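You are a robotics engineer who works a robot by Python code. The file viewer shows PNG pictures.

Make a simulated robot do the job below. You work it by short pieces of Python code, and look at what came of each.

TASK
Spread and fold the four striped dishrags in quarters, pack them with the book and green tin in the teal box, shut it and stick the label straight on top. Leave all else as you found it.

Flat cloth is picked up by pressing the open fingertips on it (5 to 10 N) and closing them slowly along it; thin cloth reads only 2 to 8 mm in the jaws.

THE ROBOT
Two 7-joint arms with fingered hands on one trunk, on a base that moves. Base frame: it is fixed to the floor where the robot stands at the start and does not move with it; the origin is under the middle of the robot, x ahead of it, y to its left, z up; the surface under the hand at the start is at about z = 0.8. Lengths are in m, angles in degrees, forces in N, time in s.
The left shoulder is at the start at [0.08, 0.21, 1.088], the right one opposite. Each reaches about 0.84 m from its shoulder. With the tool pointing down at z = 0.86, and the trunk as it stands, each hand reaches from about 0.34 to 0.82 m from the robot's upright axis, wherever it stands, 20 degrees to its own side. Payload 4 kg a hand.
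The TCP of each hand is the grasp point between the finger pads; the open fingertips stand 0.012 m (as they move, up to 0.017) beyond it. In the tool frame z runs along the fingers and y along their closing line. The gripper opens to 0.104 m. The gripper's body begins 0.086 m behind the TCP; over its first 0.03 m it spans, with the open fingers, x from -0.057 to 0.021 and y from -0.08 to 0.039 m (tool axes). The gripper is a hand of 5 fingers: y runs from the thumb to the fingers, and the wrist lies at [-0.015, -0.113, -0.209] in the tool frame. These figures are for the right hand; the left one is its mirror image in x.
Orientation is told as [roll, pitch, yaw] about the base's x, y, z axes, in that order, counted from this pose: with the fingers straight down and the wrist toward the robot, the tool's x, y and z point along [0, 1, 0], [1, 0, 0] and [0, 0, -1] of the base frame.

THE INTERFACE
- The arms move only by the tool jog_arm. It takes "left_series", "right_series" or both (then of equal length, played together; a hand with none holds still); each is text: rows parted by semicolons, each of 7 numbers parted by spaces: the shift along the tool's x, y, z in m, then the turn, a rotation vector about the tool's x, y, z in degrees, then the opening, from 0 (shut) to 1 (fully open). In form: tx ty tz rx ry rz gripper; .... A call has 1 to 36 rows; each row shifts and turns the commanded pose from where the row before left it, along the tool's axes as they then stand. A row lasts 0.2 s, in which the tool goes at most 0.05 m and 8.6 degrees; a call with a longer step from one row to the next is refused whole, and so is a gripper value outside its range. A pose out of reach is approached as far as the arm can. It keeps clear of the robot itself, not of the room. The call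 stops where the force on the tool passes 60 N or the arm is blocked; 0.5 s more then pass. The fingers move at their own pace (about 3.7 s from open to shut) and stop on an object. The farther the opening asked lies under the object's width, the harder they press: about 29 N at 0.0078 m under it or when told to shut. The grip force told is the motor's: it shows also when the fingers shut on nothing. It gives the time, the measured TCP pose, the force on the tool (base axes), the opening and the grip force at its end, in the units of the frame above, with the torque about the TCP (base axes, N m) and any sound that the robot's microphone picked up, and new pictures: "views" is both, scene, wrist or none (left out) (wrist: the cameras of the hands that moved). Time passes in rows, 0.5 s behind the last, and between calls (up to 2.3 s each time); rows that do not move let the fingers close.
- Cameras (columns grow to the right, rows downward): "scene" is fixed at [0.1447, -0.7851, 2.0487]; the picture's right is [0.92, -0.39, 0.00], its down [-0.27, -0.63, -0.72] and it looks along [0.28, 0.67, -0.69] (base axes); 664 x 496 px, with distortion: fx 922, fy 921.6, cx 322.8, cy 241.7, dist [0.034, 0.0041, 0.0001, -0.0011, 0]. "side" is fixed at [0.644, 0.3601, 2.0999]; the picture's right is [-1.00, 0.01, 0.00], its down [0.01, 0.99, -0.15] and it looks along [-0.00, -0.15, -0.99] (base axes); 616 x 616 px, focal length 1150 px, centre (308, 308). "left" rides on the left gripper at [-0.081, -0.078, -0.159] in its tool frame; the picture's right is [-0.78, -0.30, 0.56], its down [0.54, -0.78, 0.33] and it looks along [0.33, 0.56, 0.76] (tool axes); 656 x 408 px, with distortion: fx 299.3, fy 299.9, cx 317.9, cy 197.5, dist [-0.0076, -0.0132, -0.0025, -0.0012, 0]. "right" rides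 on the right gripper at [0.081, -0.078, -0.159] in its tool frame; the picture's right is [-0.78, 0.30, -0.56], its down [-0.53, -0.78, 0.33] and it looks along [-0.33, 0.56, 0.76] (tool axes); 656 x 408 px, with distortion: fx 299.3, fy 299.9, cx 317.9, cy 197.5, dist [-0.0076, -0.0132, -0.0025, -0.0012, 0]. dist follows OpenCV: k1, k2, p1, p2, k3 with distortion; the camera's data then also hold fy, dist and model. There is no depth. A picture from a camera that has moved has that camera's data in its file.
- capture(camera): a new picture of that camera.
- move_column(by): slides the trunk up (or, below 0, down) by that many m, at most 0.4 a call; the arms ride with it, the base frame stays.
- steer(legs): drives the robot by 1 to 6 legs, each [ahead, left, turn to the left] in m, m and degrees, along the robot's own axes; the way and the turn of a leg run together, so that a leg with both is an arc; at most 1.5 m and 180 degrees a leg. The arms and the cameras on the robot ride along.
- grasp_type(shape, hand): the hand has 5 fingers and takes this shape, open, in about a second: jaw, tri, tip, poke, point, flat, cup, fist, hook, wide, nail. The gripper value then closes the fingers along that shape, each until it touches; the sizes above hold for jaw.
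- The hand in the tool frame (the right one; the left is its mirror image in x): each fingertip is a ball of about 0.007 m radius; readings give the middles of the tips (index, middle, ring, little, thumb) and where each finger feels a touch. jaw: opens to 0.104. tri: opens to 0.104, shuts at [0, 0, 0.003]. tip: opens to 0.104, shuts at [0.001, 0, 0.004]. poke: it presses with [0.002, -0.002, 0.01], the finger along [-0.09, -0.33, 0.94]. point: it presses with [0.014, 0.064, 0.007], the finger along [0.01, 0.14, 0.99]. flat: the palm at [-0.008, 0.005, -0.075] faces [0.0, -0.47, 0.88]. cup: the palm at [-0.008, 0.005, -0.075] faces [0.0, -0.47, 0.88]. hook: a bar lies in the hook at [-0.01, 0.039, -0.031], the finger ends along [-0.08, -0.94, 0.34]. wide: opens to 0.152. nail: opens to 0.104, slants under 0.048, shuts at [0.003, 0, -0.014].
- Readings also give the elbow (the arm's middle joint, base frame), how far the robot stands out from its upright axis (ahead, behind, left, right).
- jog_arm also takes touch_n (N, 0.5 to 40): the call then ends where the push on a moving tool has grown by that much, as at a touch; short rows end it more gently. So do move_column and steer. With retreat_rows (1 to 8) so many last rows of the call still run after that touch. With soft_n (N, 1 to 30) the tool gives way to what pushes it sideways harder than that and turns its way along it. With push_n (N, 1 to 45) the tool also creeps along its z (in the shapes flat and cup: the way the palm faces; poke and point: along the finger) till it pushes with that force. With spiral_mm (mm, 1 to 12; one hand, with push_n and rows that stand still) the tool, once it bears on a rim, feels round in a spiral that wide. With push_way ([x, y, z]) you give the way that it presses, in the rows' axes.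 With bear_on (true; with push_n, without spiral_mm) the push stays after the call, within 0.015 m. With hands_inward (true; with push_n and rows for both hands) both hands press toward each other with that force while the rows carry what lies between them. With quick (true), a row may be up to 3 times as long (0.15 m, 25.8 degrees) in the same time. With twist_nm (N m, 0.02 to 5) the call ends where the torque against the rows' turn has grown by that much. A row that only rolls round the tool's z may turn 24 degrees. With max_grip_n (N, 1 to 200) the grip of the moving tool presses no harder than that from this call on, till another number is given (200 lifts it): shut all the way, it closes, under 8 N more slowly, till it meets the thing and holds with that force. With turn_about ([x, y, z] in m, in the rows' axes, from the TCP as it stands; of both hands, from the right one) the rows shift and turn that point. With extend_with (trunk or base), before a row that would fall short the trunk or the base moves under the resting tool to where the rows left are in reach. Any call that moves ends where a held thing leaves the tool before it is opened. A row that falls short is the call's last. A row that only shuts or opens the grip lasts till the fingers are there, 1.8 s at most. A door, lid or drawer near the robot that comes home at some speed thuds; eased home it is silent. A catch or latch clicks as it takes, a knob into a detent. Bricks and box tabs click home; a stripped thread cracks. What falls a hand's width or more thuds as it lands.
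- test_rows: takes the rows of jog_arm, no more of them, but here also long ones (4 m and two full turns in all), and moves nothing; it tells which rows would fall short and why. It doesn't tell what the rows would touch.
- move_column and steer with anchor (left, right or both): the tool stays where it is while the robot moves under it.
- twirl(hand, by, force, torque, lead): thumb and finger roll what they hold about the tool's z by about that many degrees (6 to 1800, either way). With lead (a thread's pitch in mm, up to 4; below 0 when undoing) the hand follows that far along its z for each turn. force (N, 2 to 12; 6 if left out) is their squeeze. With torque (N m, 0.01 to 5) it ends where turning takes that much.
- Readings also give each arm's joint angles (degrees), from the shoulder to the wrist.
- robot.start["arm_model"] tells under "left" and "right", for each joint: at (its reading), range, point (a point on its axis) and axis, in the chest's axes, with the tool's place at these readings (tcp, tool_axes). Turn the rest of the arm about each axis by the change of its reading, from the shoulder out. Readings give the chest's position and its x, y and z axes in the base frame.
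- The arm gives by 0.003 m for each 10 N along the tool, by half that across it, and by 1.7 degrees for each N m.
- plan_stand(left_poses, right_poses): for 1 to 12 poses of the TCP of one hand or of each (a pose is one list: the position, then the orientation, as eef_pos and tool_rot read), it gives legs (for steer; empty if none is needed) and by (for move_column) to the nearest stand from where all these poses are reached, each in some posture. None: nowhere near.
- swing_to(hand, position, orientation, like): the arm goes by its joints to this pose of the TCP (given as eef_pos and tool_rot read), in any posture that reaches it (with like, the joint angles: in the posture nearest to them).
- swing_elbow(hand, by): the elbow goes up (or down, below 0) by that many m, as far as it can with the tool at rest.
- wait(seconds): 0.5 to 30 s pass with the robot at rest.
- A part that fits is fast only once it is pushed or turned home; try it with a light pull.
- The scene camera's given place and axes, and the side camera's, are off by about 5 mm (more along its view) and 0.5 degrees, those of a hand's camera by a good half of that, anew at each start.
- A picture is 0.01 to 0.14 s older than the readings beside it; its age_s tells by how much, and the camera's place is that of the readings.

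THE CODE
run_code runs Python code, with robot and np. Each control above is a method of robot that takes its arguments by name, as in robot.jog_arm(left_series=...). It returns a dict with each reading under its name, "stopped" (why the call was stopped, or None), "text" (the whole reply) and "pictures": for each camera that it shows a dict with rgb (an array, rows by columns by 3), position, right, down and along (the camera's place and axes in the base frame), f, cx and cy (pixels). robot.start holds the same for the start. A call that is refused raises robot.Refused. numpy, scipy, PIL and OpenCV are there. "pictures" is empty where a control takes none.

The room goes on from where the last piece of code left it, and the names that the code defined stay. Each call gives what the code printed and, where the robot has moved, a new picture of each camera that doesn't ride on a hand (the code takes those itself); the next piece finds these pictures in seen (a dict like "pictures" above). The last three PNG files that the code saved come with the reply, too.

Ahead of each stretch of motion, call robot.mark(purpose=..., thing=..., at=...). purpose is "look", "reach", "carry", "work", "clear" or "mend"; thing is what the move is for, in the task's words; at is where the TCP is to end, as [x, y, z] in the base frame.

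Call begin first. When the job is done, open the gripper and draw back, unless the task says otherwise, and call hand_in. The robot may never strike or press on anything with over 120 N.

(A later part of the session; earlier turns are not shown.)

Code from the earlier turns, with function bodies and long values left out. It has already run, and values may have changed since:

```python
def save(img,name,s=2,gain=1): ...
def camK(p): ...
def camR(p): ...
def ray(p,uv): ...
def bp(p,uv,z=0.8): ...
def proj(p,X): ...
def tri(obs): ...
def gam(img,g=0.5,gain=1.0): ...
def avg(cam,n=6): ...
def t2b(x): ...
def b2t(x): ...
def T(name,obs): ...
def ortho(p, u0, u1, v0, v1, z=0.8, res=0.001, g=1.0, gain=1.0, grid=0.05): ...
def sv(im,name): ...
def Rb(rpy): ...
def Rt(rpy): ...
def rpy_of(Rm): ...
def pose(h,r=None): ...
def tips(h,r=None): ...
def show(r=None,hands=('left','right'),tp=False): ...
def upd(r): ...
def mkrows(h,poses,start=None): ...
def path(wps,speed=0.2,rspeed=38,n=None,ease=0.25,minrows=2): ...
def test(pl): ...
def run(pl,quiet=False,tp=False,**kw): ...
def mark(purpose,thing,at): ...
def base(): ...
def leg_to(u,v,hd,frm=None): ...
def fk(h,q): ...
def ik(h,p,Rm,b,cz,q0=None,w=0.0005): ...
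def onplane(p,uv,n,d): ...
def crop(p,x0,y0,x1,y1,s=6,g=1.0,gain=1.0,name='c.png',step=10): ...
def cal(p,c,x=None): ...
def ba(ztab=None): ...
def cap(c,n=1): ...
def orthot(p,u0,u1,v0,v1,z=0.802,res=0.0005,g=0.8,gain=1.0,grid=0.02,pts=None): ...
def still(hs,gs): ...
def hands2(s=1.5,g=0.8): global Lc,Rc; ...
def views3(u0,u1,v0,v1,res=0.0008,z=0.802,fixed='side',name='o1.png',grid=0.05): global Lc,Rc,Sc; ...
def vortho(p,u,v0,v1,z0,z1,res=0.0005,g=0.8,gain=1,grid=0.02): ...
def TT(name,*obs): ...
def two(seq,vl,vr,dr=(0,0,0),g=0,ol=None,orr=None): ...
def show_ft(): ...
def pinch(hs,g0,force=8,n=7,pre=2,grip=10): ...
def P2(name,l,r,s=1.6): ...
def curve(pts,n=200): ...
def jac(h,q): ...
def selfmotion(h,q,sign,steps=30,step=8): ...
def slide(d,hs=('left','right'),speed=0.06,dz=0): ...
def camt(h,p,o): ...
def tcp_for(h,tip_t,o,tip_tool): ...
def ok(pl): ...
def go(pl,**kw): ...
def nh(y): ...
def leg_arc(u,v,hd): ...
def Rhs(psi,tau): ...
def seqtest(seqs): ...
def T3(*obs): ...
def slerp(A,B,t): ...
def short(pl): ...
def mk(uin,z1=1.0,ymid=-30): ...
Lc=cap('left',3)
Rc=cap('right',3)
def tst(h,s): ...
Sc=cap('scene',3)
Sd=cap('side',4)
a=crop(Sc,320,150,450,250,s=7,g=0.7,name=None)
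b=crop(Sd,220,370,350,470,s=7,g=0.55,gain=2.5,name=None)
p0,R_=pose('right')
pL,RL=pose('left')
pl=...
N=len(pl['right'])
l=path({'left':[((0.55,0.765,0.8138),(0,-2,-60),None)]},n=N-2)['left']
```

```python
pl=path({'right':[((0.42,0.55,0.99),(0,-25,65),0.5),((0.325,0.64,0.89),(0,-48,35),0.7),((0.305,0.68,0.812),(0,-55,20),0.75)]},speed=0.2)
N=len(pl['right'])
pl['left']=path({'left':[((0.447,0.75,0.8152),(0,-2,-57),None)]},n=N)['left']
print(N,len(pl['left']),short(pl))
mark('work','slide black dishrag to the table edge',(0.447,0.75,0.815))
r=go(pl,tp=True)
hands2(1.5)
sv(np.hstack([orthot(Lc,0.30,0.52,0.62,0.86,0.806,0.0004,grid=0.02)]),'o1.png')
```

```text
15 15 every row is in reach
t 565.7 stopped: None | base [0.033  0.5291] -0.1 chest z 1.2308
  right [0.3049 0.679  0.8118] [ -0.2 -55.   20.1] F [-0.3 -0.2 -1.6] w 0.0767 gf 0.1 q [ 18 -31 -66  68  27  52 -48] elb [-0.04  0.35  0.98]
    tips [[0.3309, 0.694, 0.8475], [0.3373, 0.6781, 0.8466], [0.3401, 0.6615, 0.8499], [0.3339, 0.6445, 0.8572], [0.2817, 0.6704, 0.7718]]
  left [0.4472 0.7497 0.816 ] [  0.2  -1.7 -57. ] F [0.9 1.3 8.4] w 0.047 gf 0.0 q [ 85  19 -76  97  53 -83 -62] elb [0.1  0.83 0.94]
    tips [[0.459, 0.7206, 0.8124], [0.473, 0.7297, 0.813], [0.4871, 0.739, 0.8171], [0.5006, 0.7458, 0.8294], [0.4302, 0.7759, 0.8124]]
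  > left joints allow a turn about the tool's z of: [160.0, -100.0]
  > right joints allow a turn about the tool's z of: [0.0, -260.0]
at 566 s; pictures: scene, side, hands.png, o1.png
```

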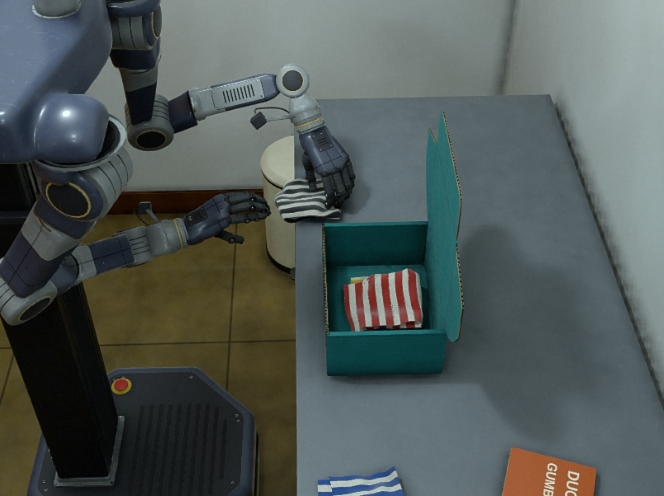

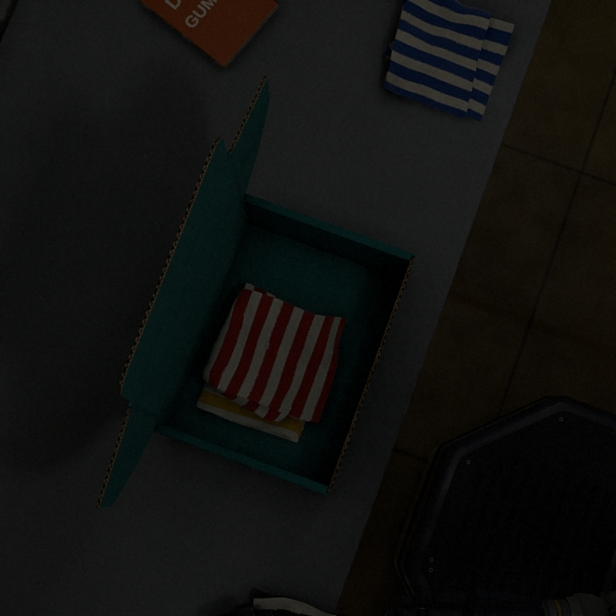

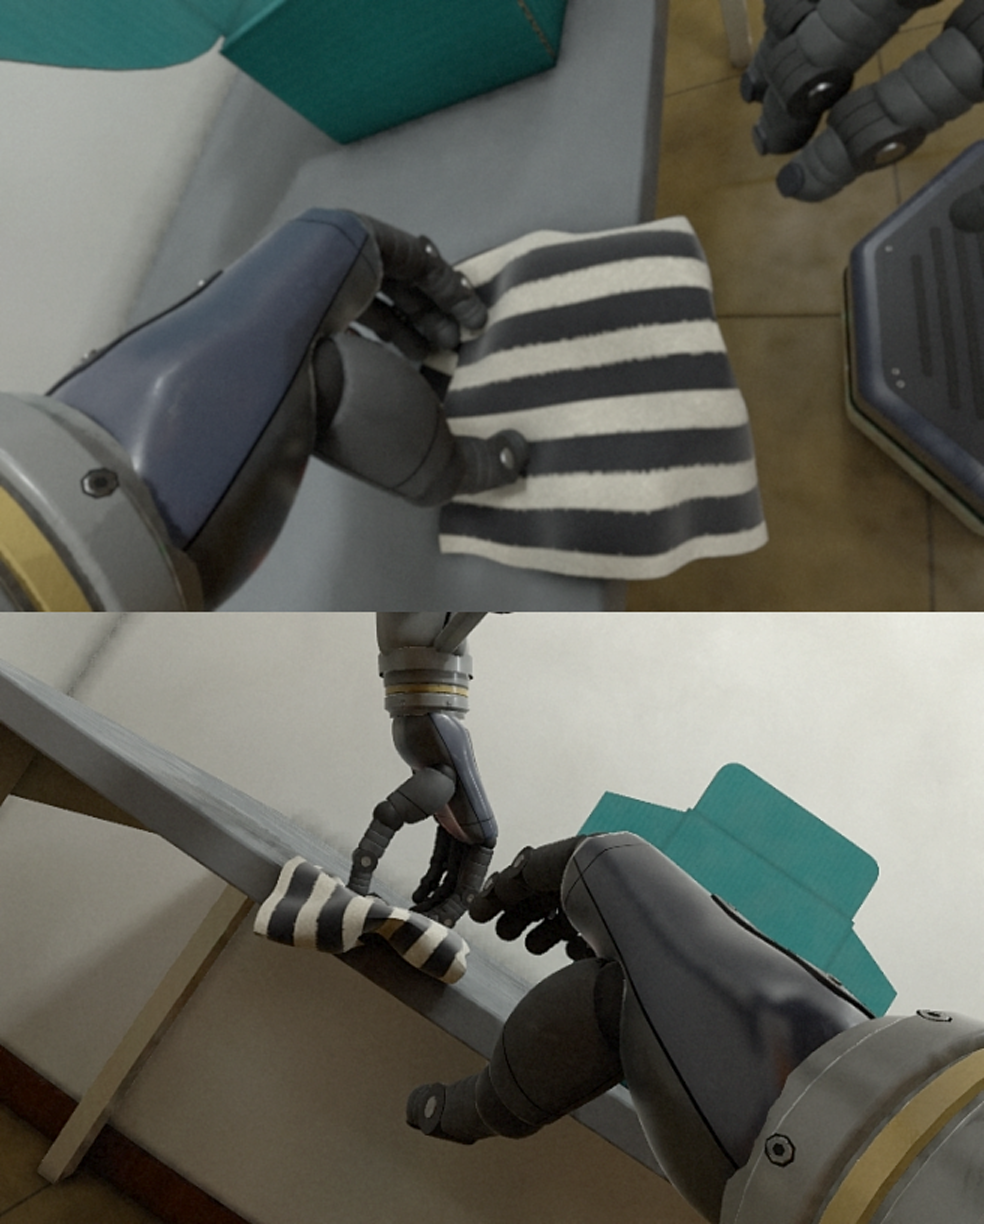

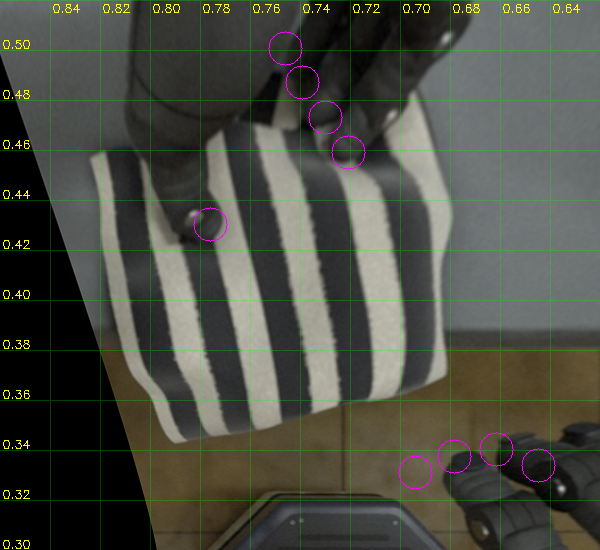

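```python
pl=path({'right':[((0.345,0.722,0.804),(0,-57,18),0.65),((0.381,0.741,0.808),(0,-57,18),0.52),((0.387,0.743,0.8175),(0,-57,18),0.2)]},speed=0.07)
for g in (0.1,0.0,0.0):
    pl['right'].append((pl['right'][-1][0],pl['right'][-1][1],g))
print(len(pl['right']),short(pl),[round(x[2],2) for x in pl['right']])
mark('reach','black dishrag',(0.387,0.743,0.8175))
r=go(pl,tp=True,max_grip_n=12)
hands2(1.5)
```

```text
14 every row is in reach [0.74, 0.73, 0.71, 0.69, 0.67, 0.64, 0.6, 0.56, 0.52, 0.32, 0.2, 0.1, 0.0, 0.0]
t 570.3 stopped: None | base [0.033  0.5291] -0.1 chest z 1.2316
  right [0.3866 0.7438 0.8172] [ -0.2 -56.8  18.5] F [-0.9 -0.2 -2.5] w 0.009 gf 11.9 q [  57  -26 -102   53   30   52  -50] elb [0.03 0.42 0.96]
    tips [[0.392, 0.7517, 0.8231], [0.398, 0.7356, 0.8244], [0.3991, 0.7187, 0.8223], [0.3947, 0.7012, 0.8299], [0.3832, 0.7435, 0.8101]]
  > left_mean force: [0.86, 0.55, 8.21]
  > right_mean force: [-1.0, 0.17, -2.63]
  > right joints allow a turn about the tool's z of: [0.0, -200.0]
at 570 s; pictures: scene, side, hands.png
```

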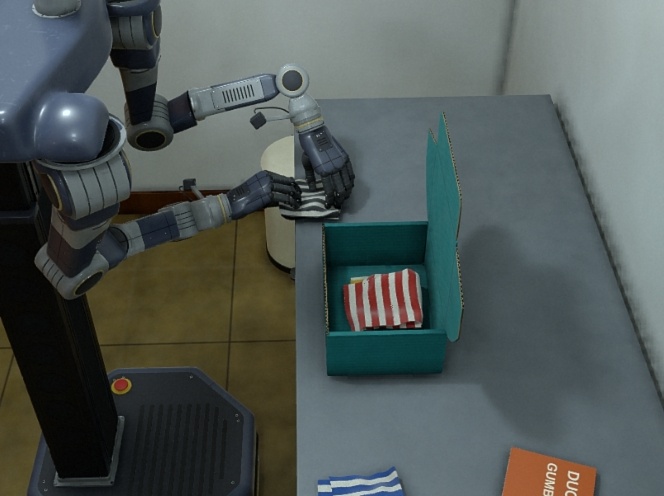

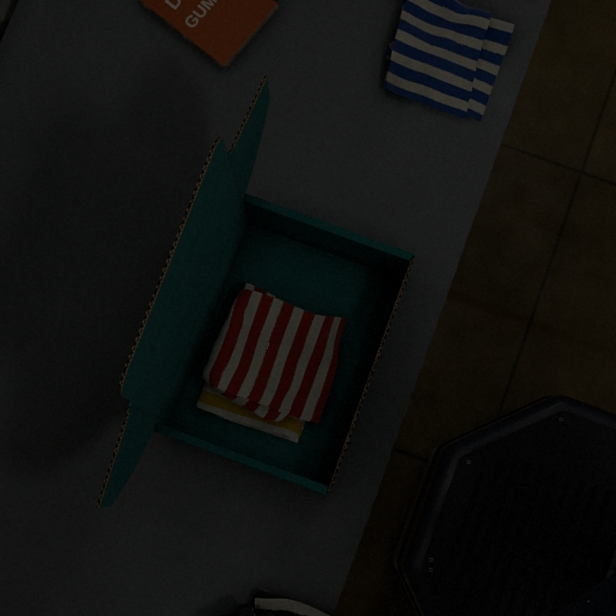

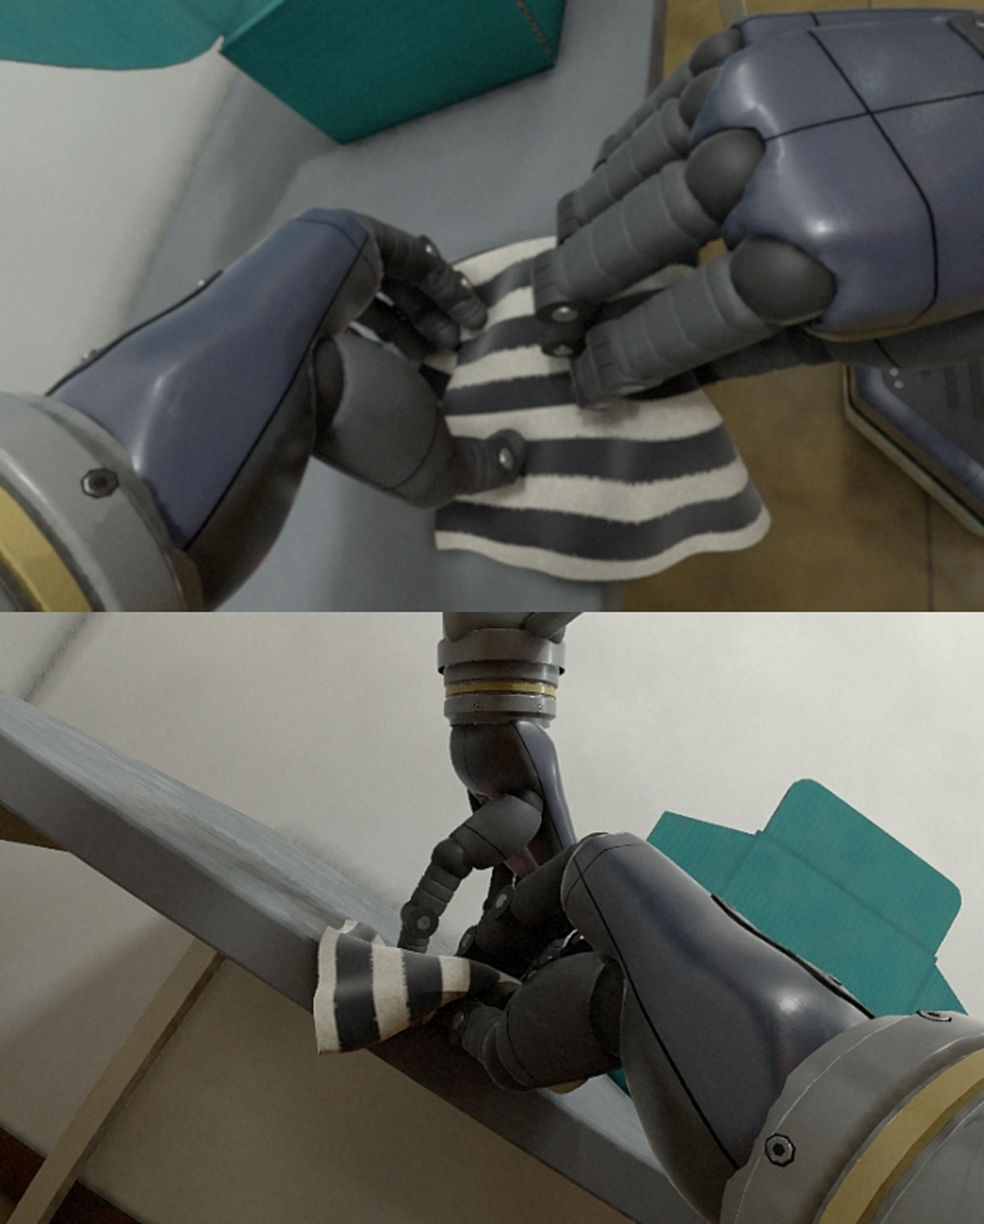

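```python
pl=path({'left':[((0.456,0.756,0.846),None,0.45),((0.49,0.80,0.91),(0,-2,-58),0.45),((0.47,0.83,0.98),(0,-3,-60),0.45),((0.45,0.83,1.0),(0,-3,-60),0.45)],
         'right':[((0.386,0.743,0.820),None,None),((0.385,0.71,0.915),(0,-55,42),None),((0.44,0.63,1.035),(0,-40,70),None),((0.54,0.535,1.045),(0,-8,90),None)]},speed=0.15,rspeed=32)
print(len(pl['left']),short(pl))
mark('carry','black dishrag',(0.54,0.535,1.045))
r=go(pl,tp=True)
hands2(1.5)
```

```text
22 every row is in reach
t 575.1 stopped: None | base [0.033  0.5291] -0.1 chest z 1.2306
  left [0.4498 0.8318 0.9962] [ -0.1  -3.4 -59.8] F [-0.1  0.9  1.6] w 0.0468 gf 0.0 q [  75   48  -54  101   82 -100  -48] elb [0.16 0.95 1.02]
    tips [[0.4601, 0.8021, 0.9935], [0.4745, 0.8105, 0.9941], [0.489, 0.8192, 0.9981], [0.5027, 0.8257, 1.0103], [0.4327, 0.8588, 0.9909]]
  right [0.5398 0.5338 1.0446] [-0.1 -8.1 89.8] F [-1.   0.7 -0.7] w 0.0081 gf 11.5 q [  8  55 -28  78  68 -99 -47] elb [0.35 0.28 1.04]
    tips [[0.534, 0.5433, 1.0428], [0.5511, 0.5446, 1.0431], [0.5677, 0.5386, 1.0455], [0.582, 0.5389, 1.0574], [0.5388, 0.5263, 1.0424]]
  > left joints allow a turn about the tool's z of: [150.0, -100.0]
  > right joints allow a turn about the tool's z of: [110.0, -110.0]
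  off goal left [-0.0002  0.0018 -0.0038]
at 576 s; pictures: scene, side, hands.png
```

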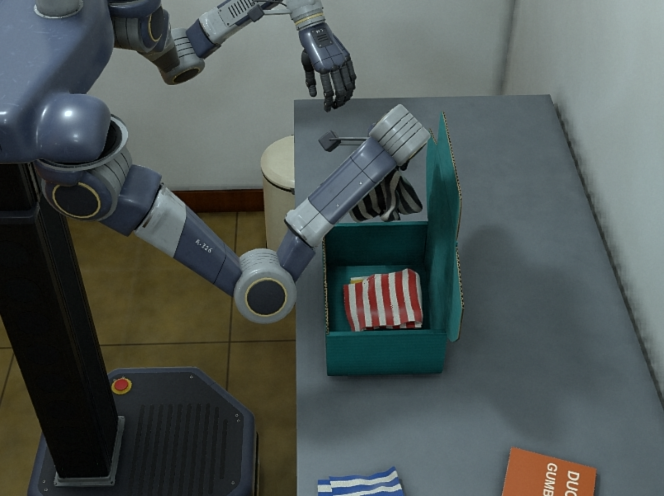

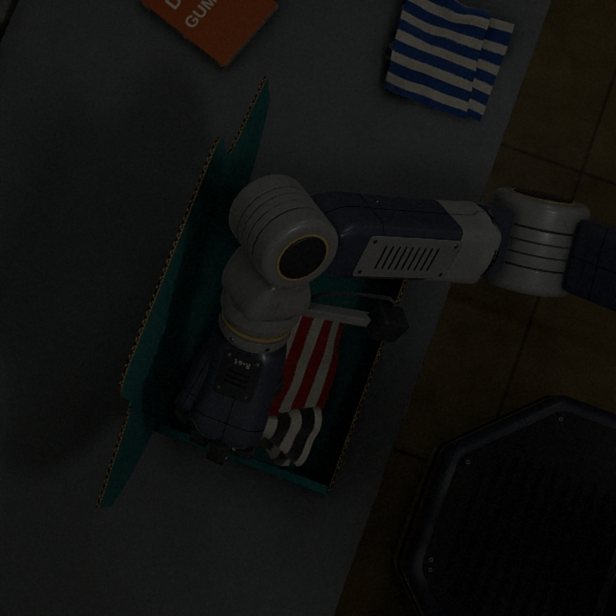

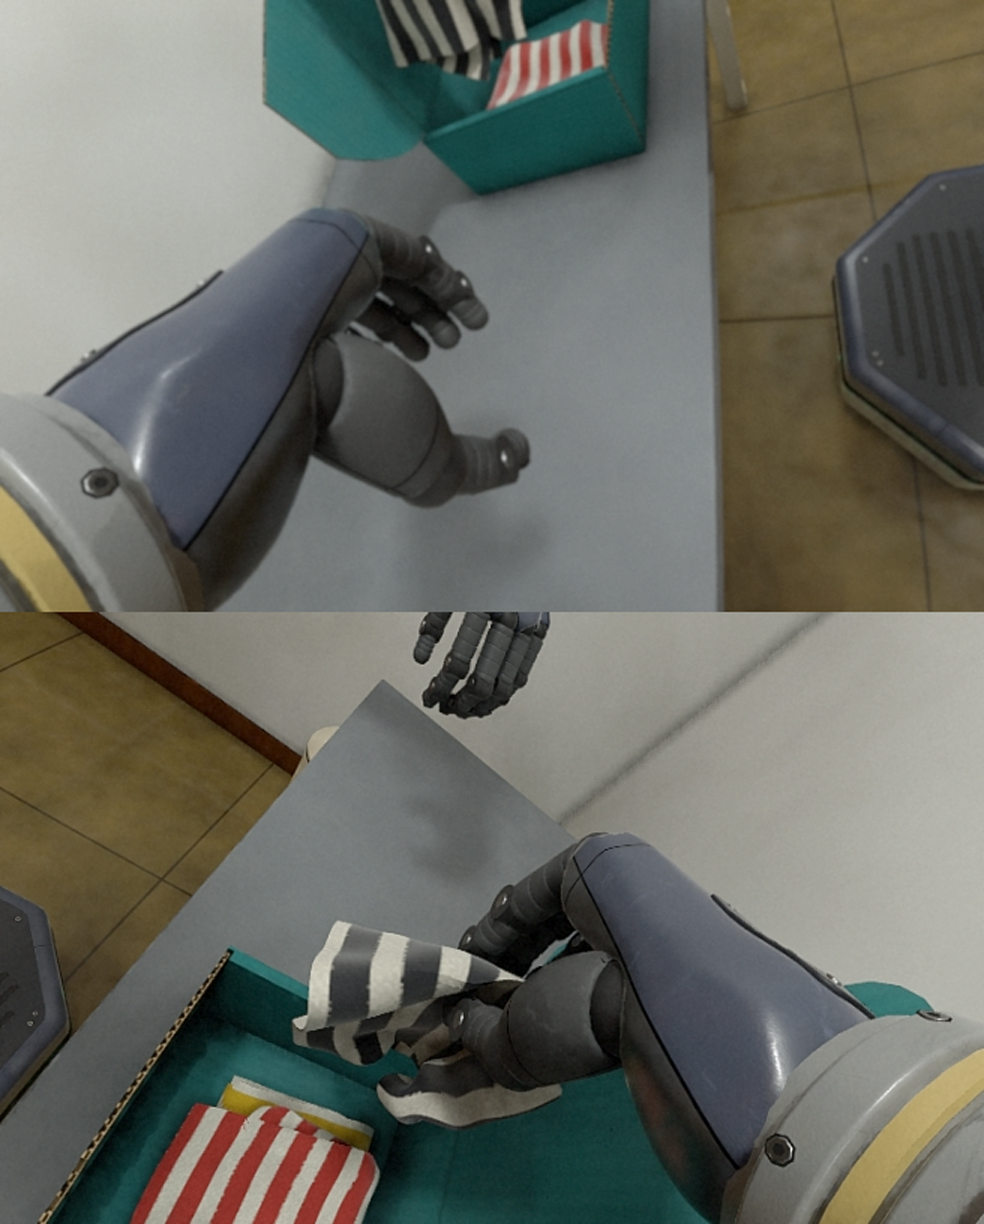

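```python
Sc=cap('scene',3); Sd=cap('side',4)
a=crop(Sc,330,150,450,240,s=7,g=0.6,name=None); b=crop(Lc,240,0,370,90,s=7,g=0.7,name=None)
sv(np.hstack([a,b]),'c.png')
Rc=cap('right',3)
crop(Rc,180,190,400,360,s=5,g=0.6,name='c2.png');
```

```text
at 576 s; pictures: c.png, c2.png
```

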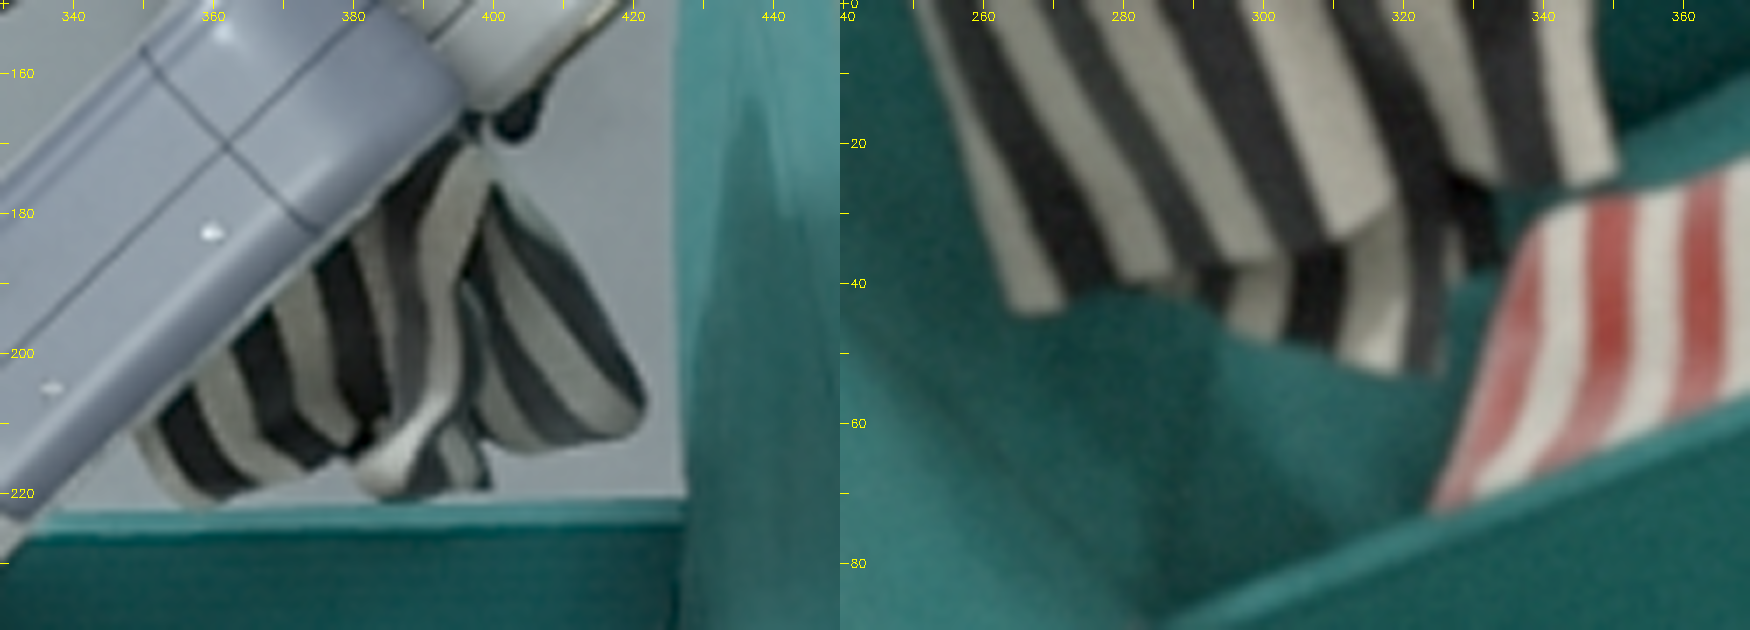

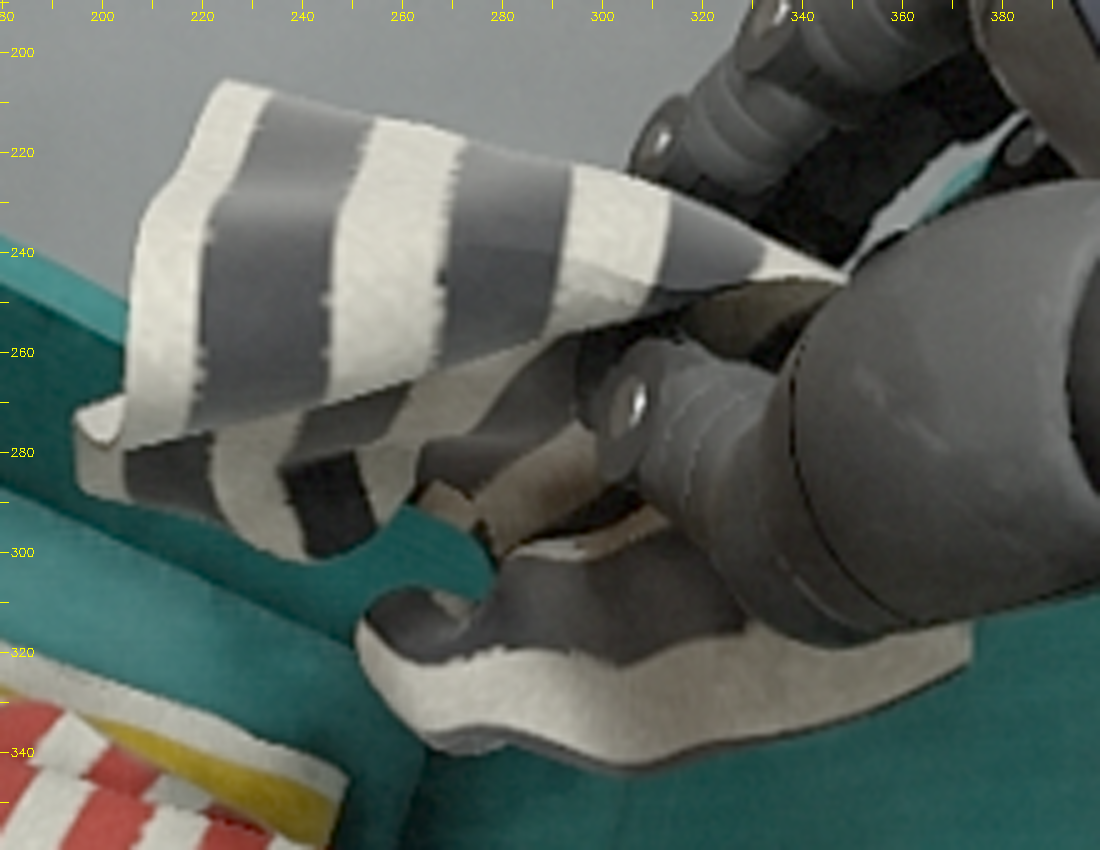

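```python
pl=path({'right':[((0.555,0.528,0.975),(0,-6,90),None),((0.558,0.52,0.925),(0,-6,90),None),((0.541,0.488,0.892),(0,-7,90),None),((0.540,0.445,0.866),(0,-8,90),None),((0.546,0.442,0.842),(0,-11,90),None)]},speed=0.10)
print(len(pl['right']),short(pl))
mark('carry','black dishrag into the teal box',(0.546,0.442,0.842))
r=go(pl,tp=True)
hands2(1.5)
Sd=cap('side',4); crop(Sd,150,230,400,500,s=4,g=0.55,gain=2.5,name='c.png');
```

```text
17 every row is in reach
t 579.7 stopped: None | base [0.033  0.5291] -0.1 chest z 1.2306
  right [0.5453 0.4419 0.8419] [  0.3 -11.1  89.8] F [ 0.  -0.3  1.4] w 0.0076 gf 12.4 q [ 20  36 -30  63  65 -89 -82] elb [0.26 0.25 0.98]
    tips [[0.5398, 0.4506, 0.8394], [0.5561, 0.4514, 0.8408], [0.5733, 0.4466, 0.8429], [0.5876, 0.4464, 0.8547], [0.5444, 0.4344, 0.8393]]
  > right joints allow a turn about the tool's z of: [180.0, -100.0]
at 580 s; pictures: scene, side, hands.png, c.png
```

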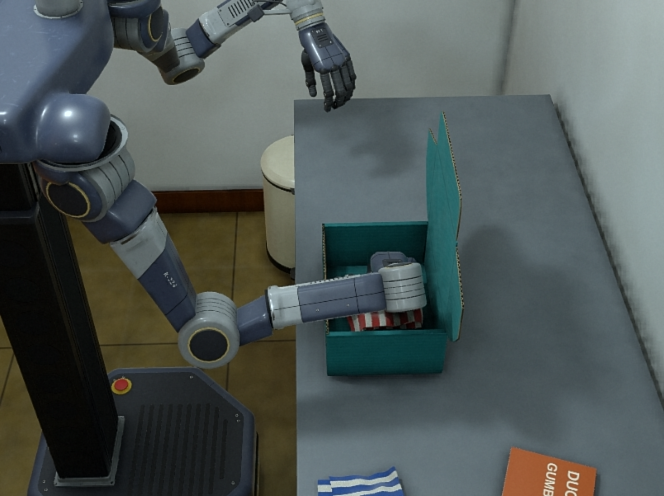

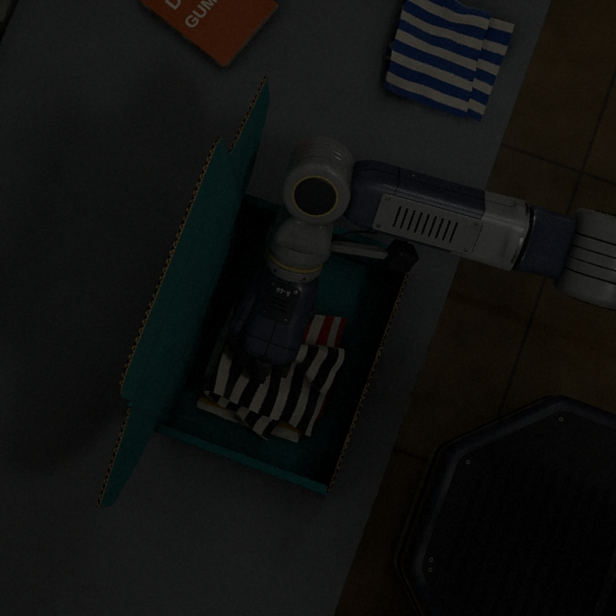

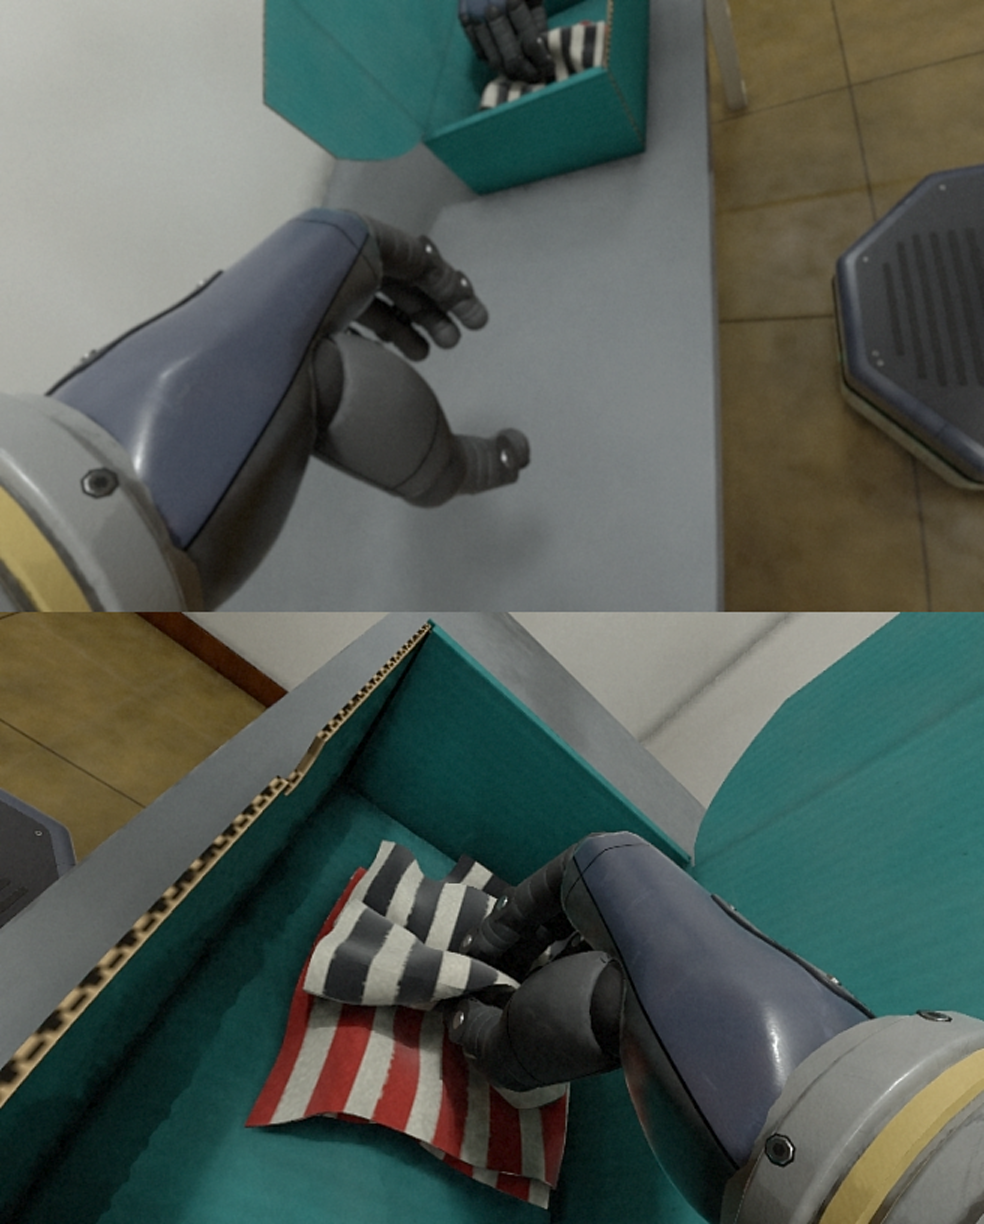

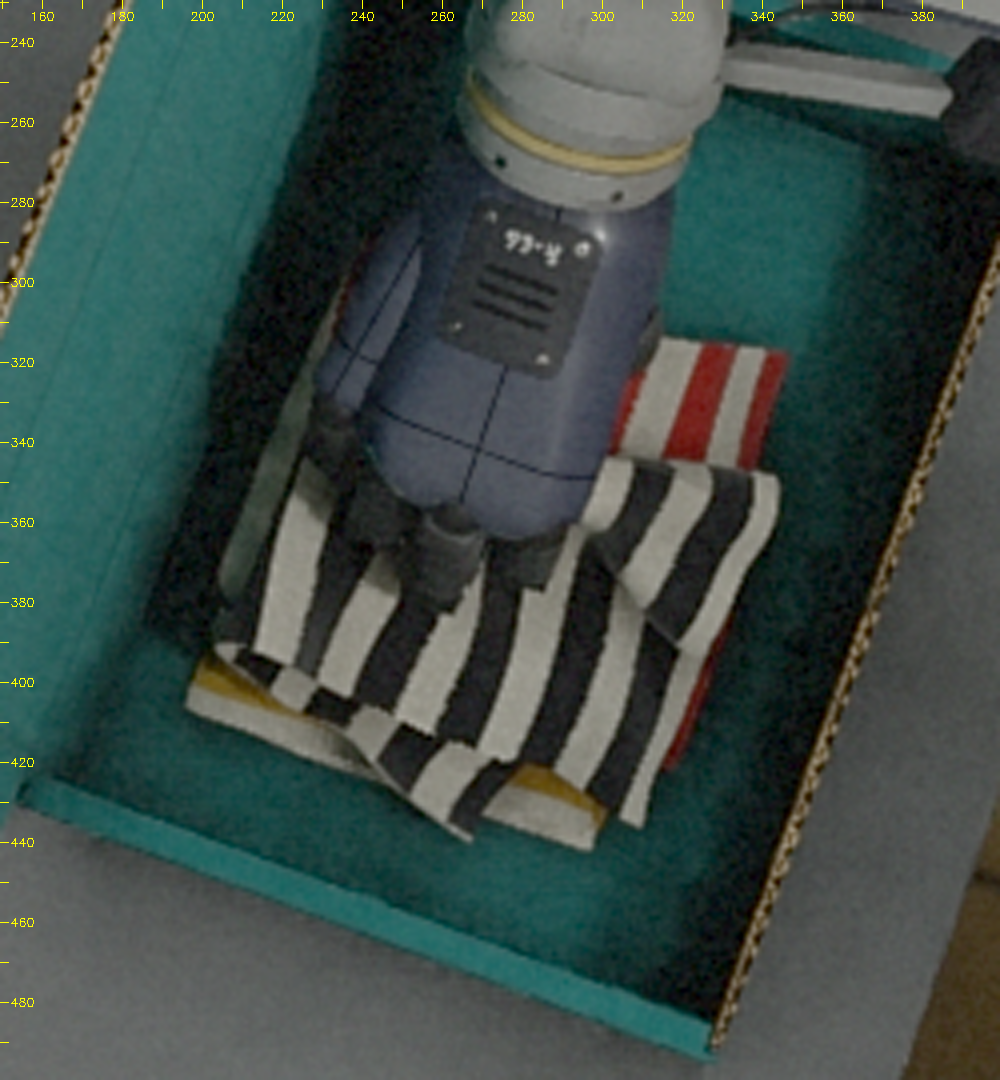

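```python
p0,R_=pose('right')
pl=path({'right':[((0.546,0.42,0.850),(0,-7,90),0.33),((0.546,0.402,0.866),(0,-4,90),0.33),((0.542,0.408,0.91),(0,-5,88),0.33),((0.49,0.42,0.99),(0,-15,70),0.5)]},speed=0.12)
pl['right']=[(p0,R_,0.17),(p0,R_,0.3),(p0,R_,0.33)]+[(a,b,max(g,0.33)) for a,b,g in pl['right']]
mark('clear','black dishrag',(0.49,0.42,0.99))
r=go(pl,tp=True)
hands2(1.5)
def tstb(h,s,b):
    d=base()[:2]-np.array(b); d=np.r_[d,0]
    return tst(h,[(np.array(p)+d,o) for p,o in s])[:150]
for b in [(0.03,0.30),(0.06,0.27),(0.08,0.25)]:
  for yaw,pit in [(0,-55),(15,-55),(25,-50)]:
    s=[((0.40,0.08,0.96),(0,-35,yaw+25)),((0.31,0.02,0.82),(0,pit,yaw)),((0.385,0.04,0.817),(0,pit,yaw)),((0.39,0.08,0.92),(0,-50,yaw+15)),((0.45,0.25,1.04),(0,-30,60)),((0.548,0.53,1.04),(0,-6,90)),((0.548,0.514,0.92),(0,-7,90)),((0.548,0.43,0.85),(0,-12,90))]
    print(b,yaw,pit,tstb('right',s,b))
  print('L',tstb('left',[((0.47,0.25,1.0),(0,-3,-70)),((0.53,0.04,0.88),(0,-2,-85)),((0.53,0.04,0.815),(0,-2,-85)),((0.44,0.04,0.815),(0,-2,-70))],b))
```

```text
t 584.1 stopped: None | base [0.033  0.5291] -0.1 chest z 1.2306
  right [0.4891 0.4203 0.9904] [ -0.4 -15.1  70.1] F [ 1.   0.2 -2. ] w 0.0512 gf 0.0 q [  28   29  -23  103   62 -100  -48] elb [0.22 0.25 0.96]
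    tips [[0.4952, 0.4526, 0.9952], [0.5107, 0.4475, 0.9958], [0.5261, 0.4417, 0.9996], [0.5401, 0.4346, 1.0115], [0.4785, 0.3904, 0.9781]]
  > right joints allow a turn about the tool's z of: [110.0, -160.0]
(0.03, 0.3) 0 -55 every row is in reach
(0.03, 0.3) 15 -55 every row is in reach
(0.03, 0.3) 25 -50 every row is in reach
L left hand would fall short: row 2, 3, 4 (row 2: the arm would meet the other arm; short by 0.118 m and 7.0 degrees; another posture of the arm reaches
(0.06, 0.27) 0 -55 every row is in reach
(0.06, 0.27) 15 -55 every row is in reach
(0.06, 0.27) 25 -50 every row is in reach
L left hand would fall short: row 2, 3, 4 (row 2: the arm would meet the other arm; short by 0.095 m and 6.0 degrees; another posture of the arm reaches
(0.08, 0.25) 0 -55 right hand would fall short: row 6, 7, 8 (row 6: joint 1, 2 at its end (1 is at the shoulder); short by 0.095 m and 12.0 degrees; another posture of t
(0.08, 0.25) 15 -55 every row is in reach
(0.08, 0.25) 25 -50 every row is in reach
L left hand would fall short: row 2, 3, 4 (row 2: the arm would meet the other arm; short by 0.073 m and 4.0 degrees; another posture of the arm reaches
at 584 s; pictures: scene, side, hands.png
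```

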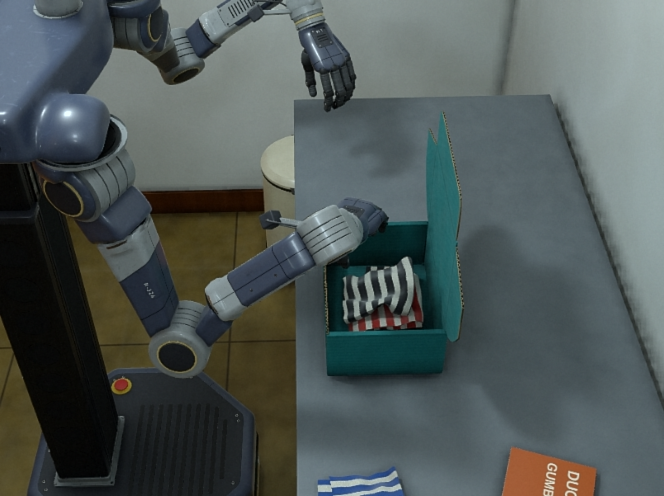

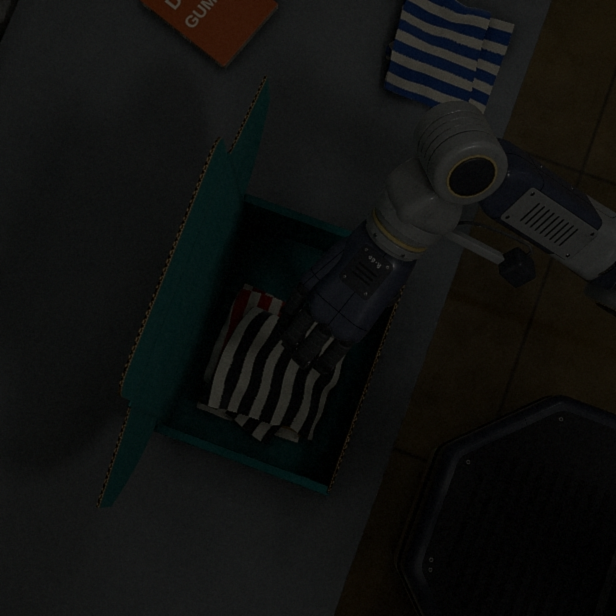

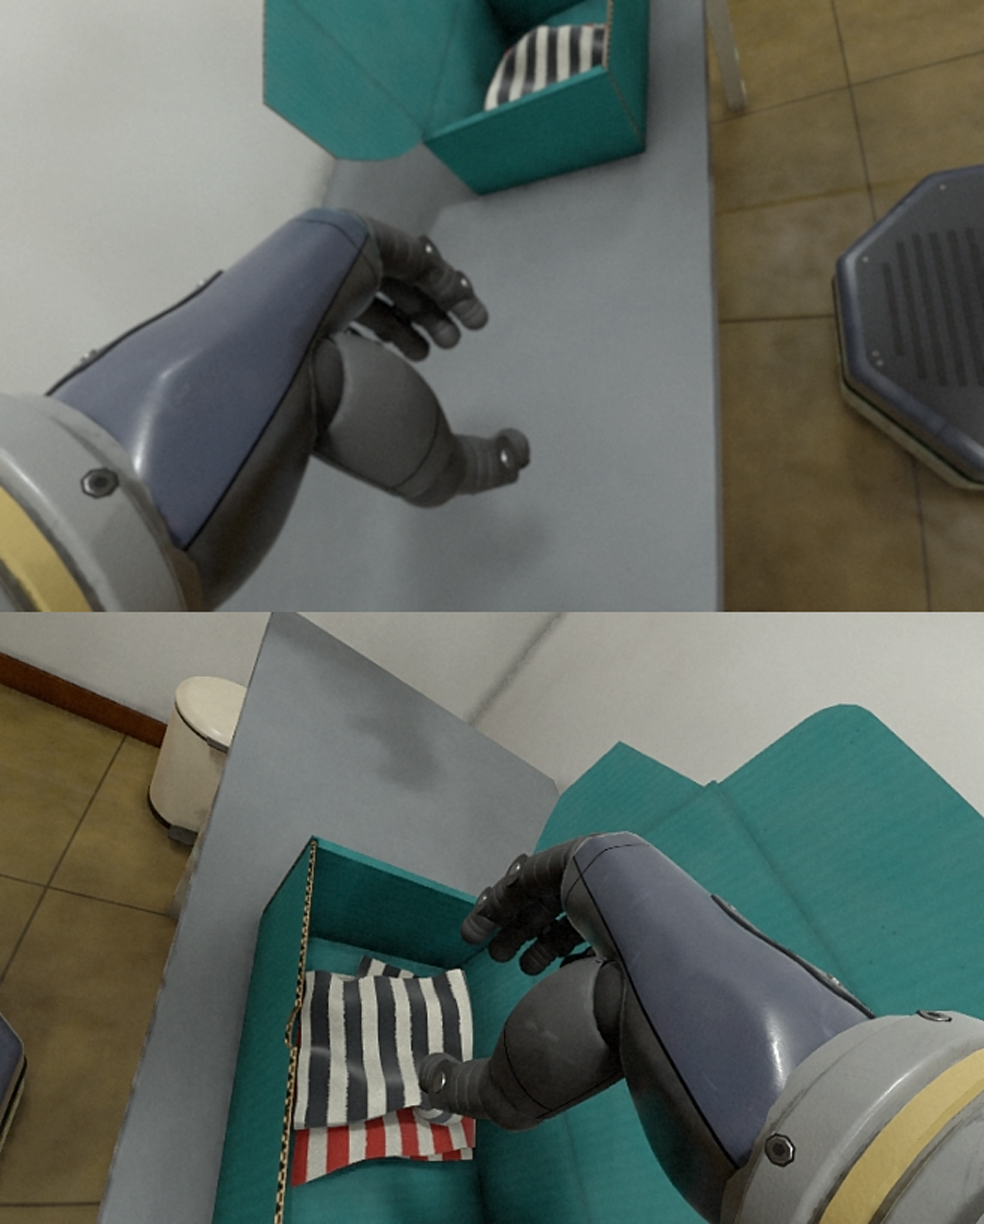

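```python
mark('reach','blue dishrag',(0.516,0.16,0.99))
r=upd(robot.steer(legs=[leg_arc(0.06,0.265,0)])); show()
hands2(1.5)
Sc=cap('scene',3); Sd=cap('side',4)
a=crop(Sc,310,200,450,350,s=6,g=0.7,name=None); b=crop(Sd,170,270,370,470,s=4.5,g=0.55,gain=2.5,name=None)
sv(np.hstack([a,b]),'c.png')
```

```text
t 586.1 stopped: None | base [0.0645 0.2648] 0.2 chest z 1.2306
  left [0.4744 0.5725 0.9956] [ -0.2  -3.5 -59.4] F [-0.3  1.1  0.2] w 0.0468 gf 0.1 q [  75   48  -54  101   82 -100  -48] elb [0.18 0.69 1.02]
  right [0.5166 0.1615 0.9905] [ -0.5 -14.9  70.7] F [ 1.2 -0.4 -1. ] w 0.0512 gf 0.2 q [  28   29  -23  103   62 -100  -48] elb [ 0.25 -0.01  0.96]
at 586 s; pictures: scene, side, hands.png, c.png
```

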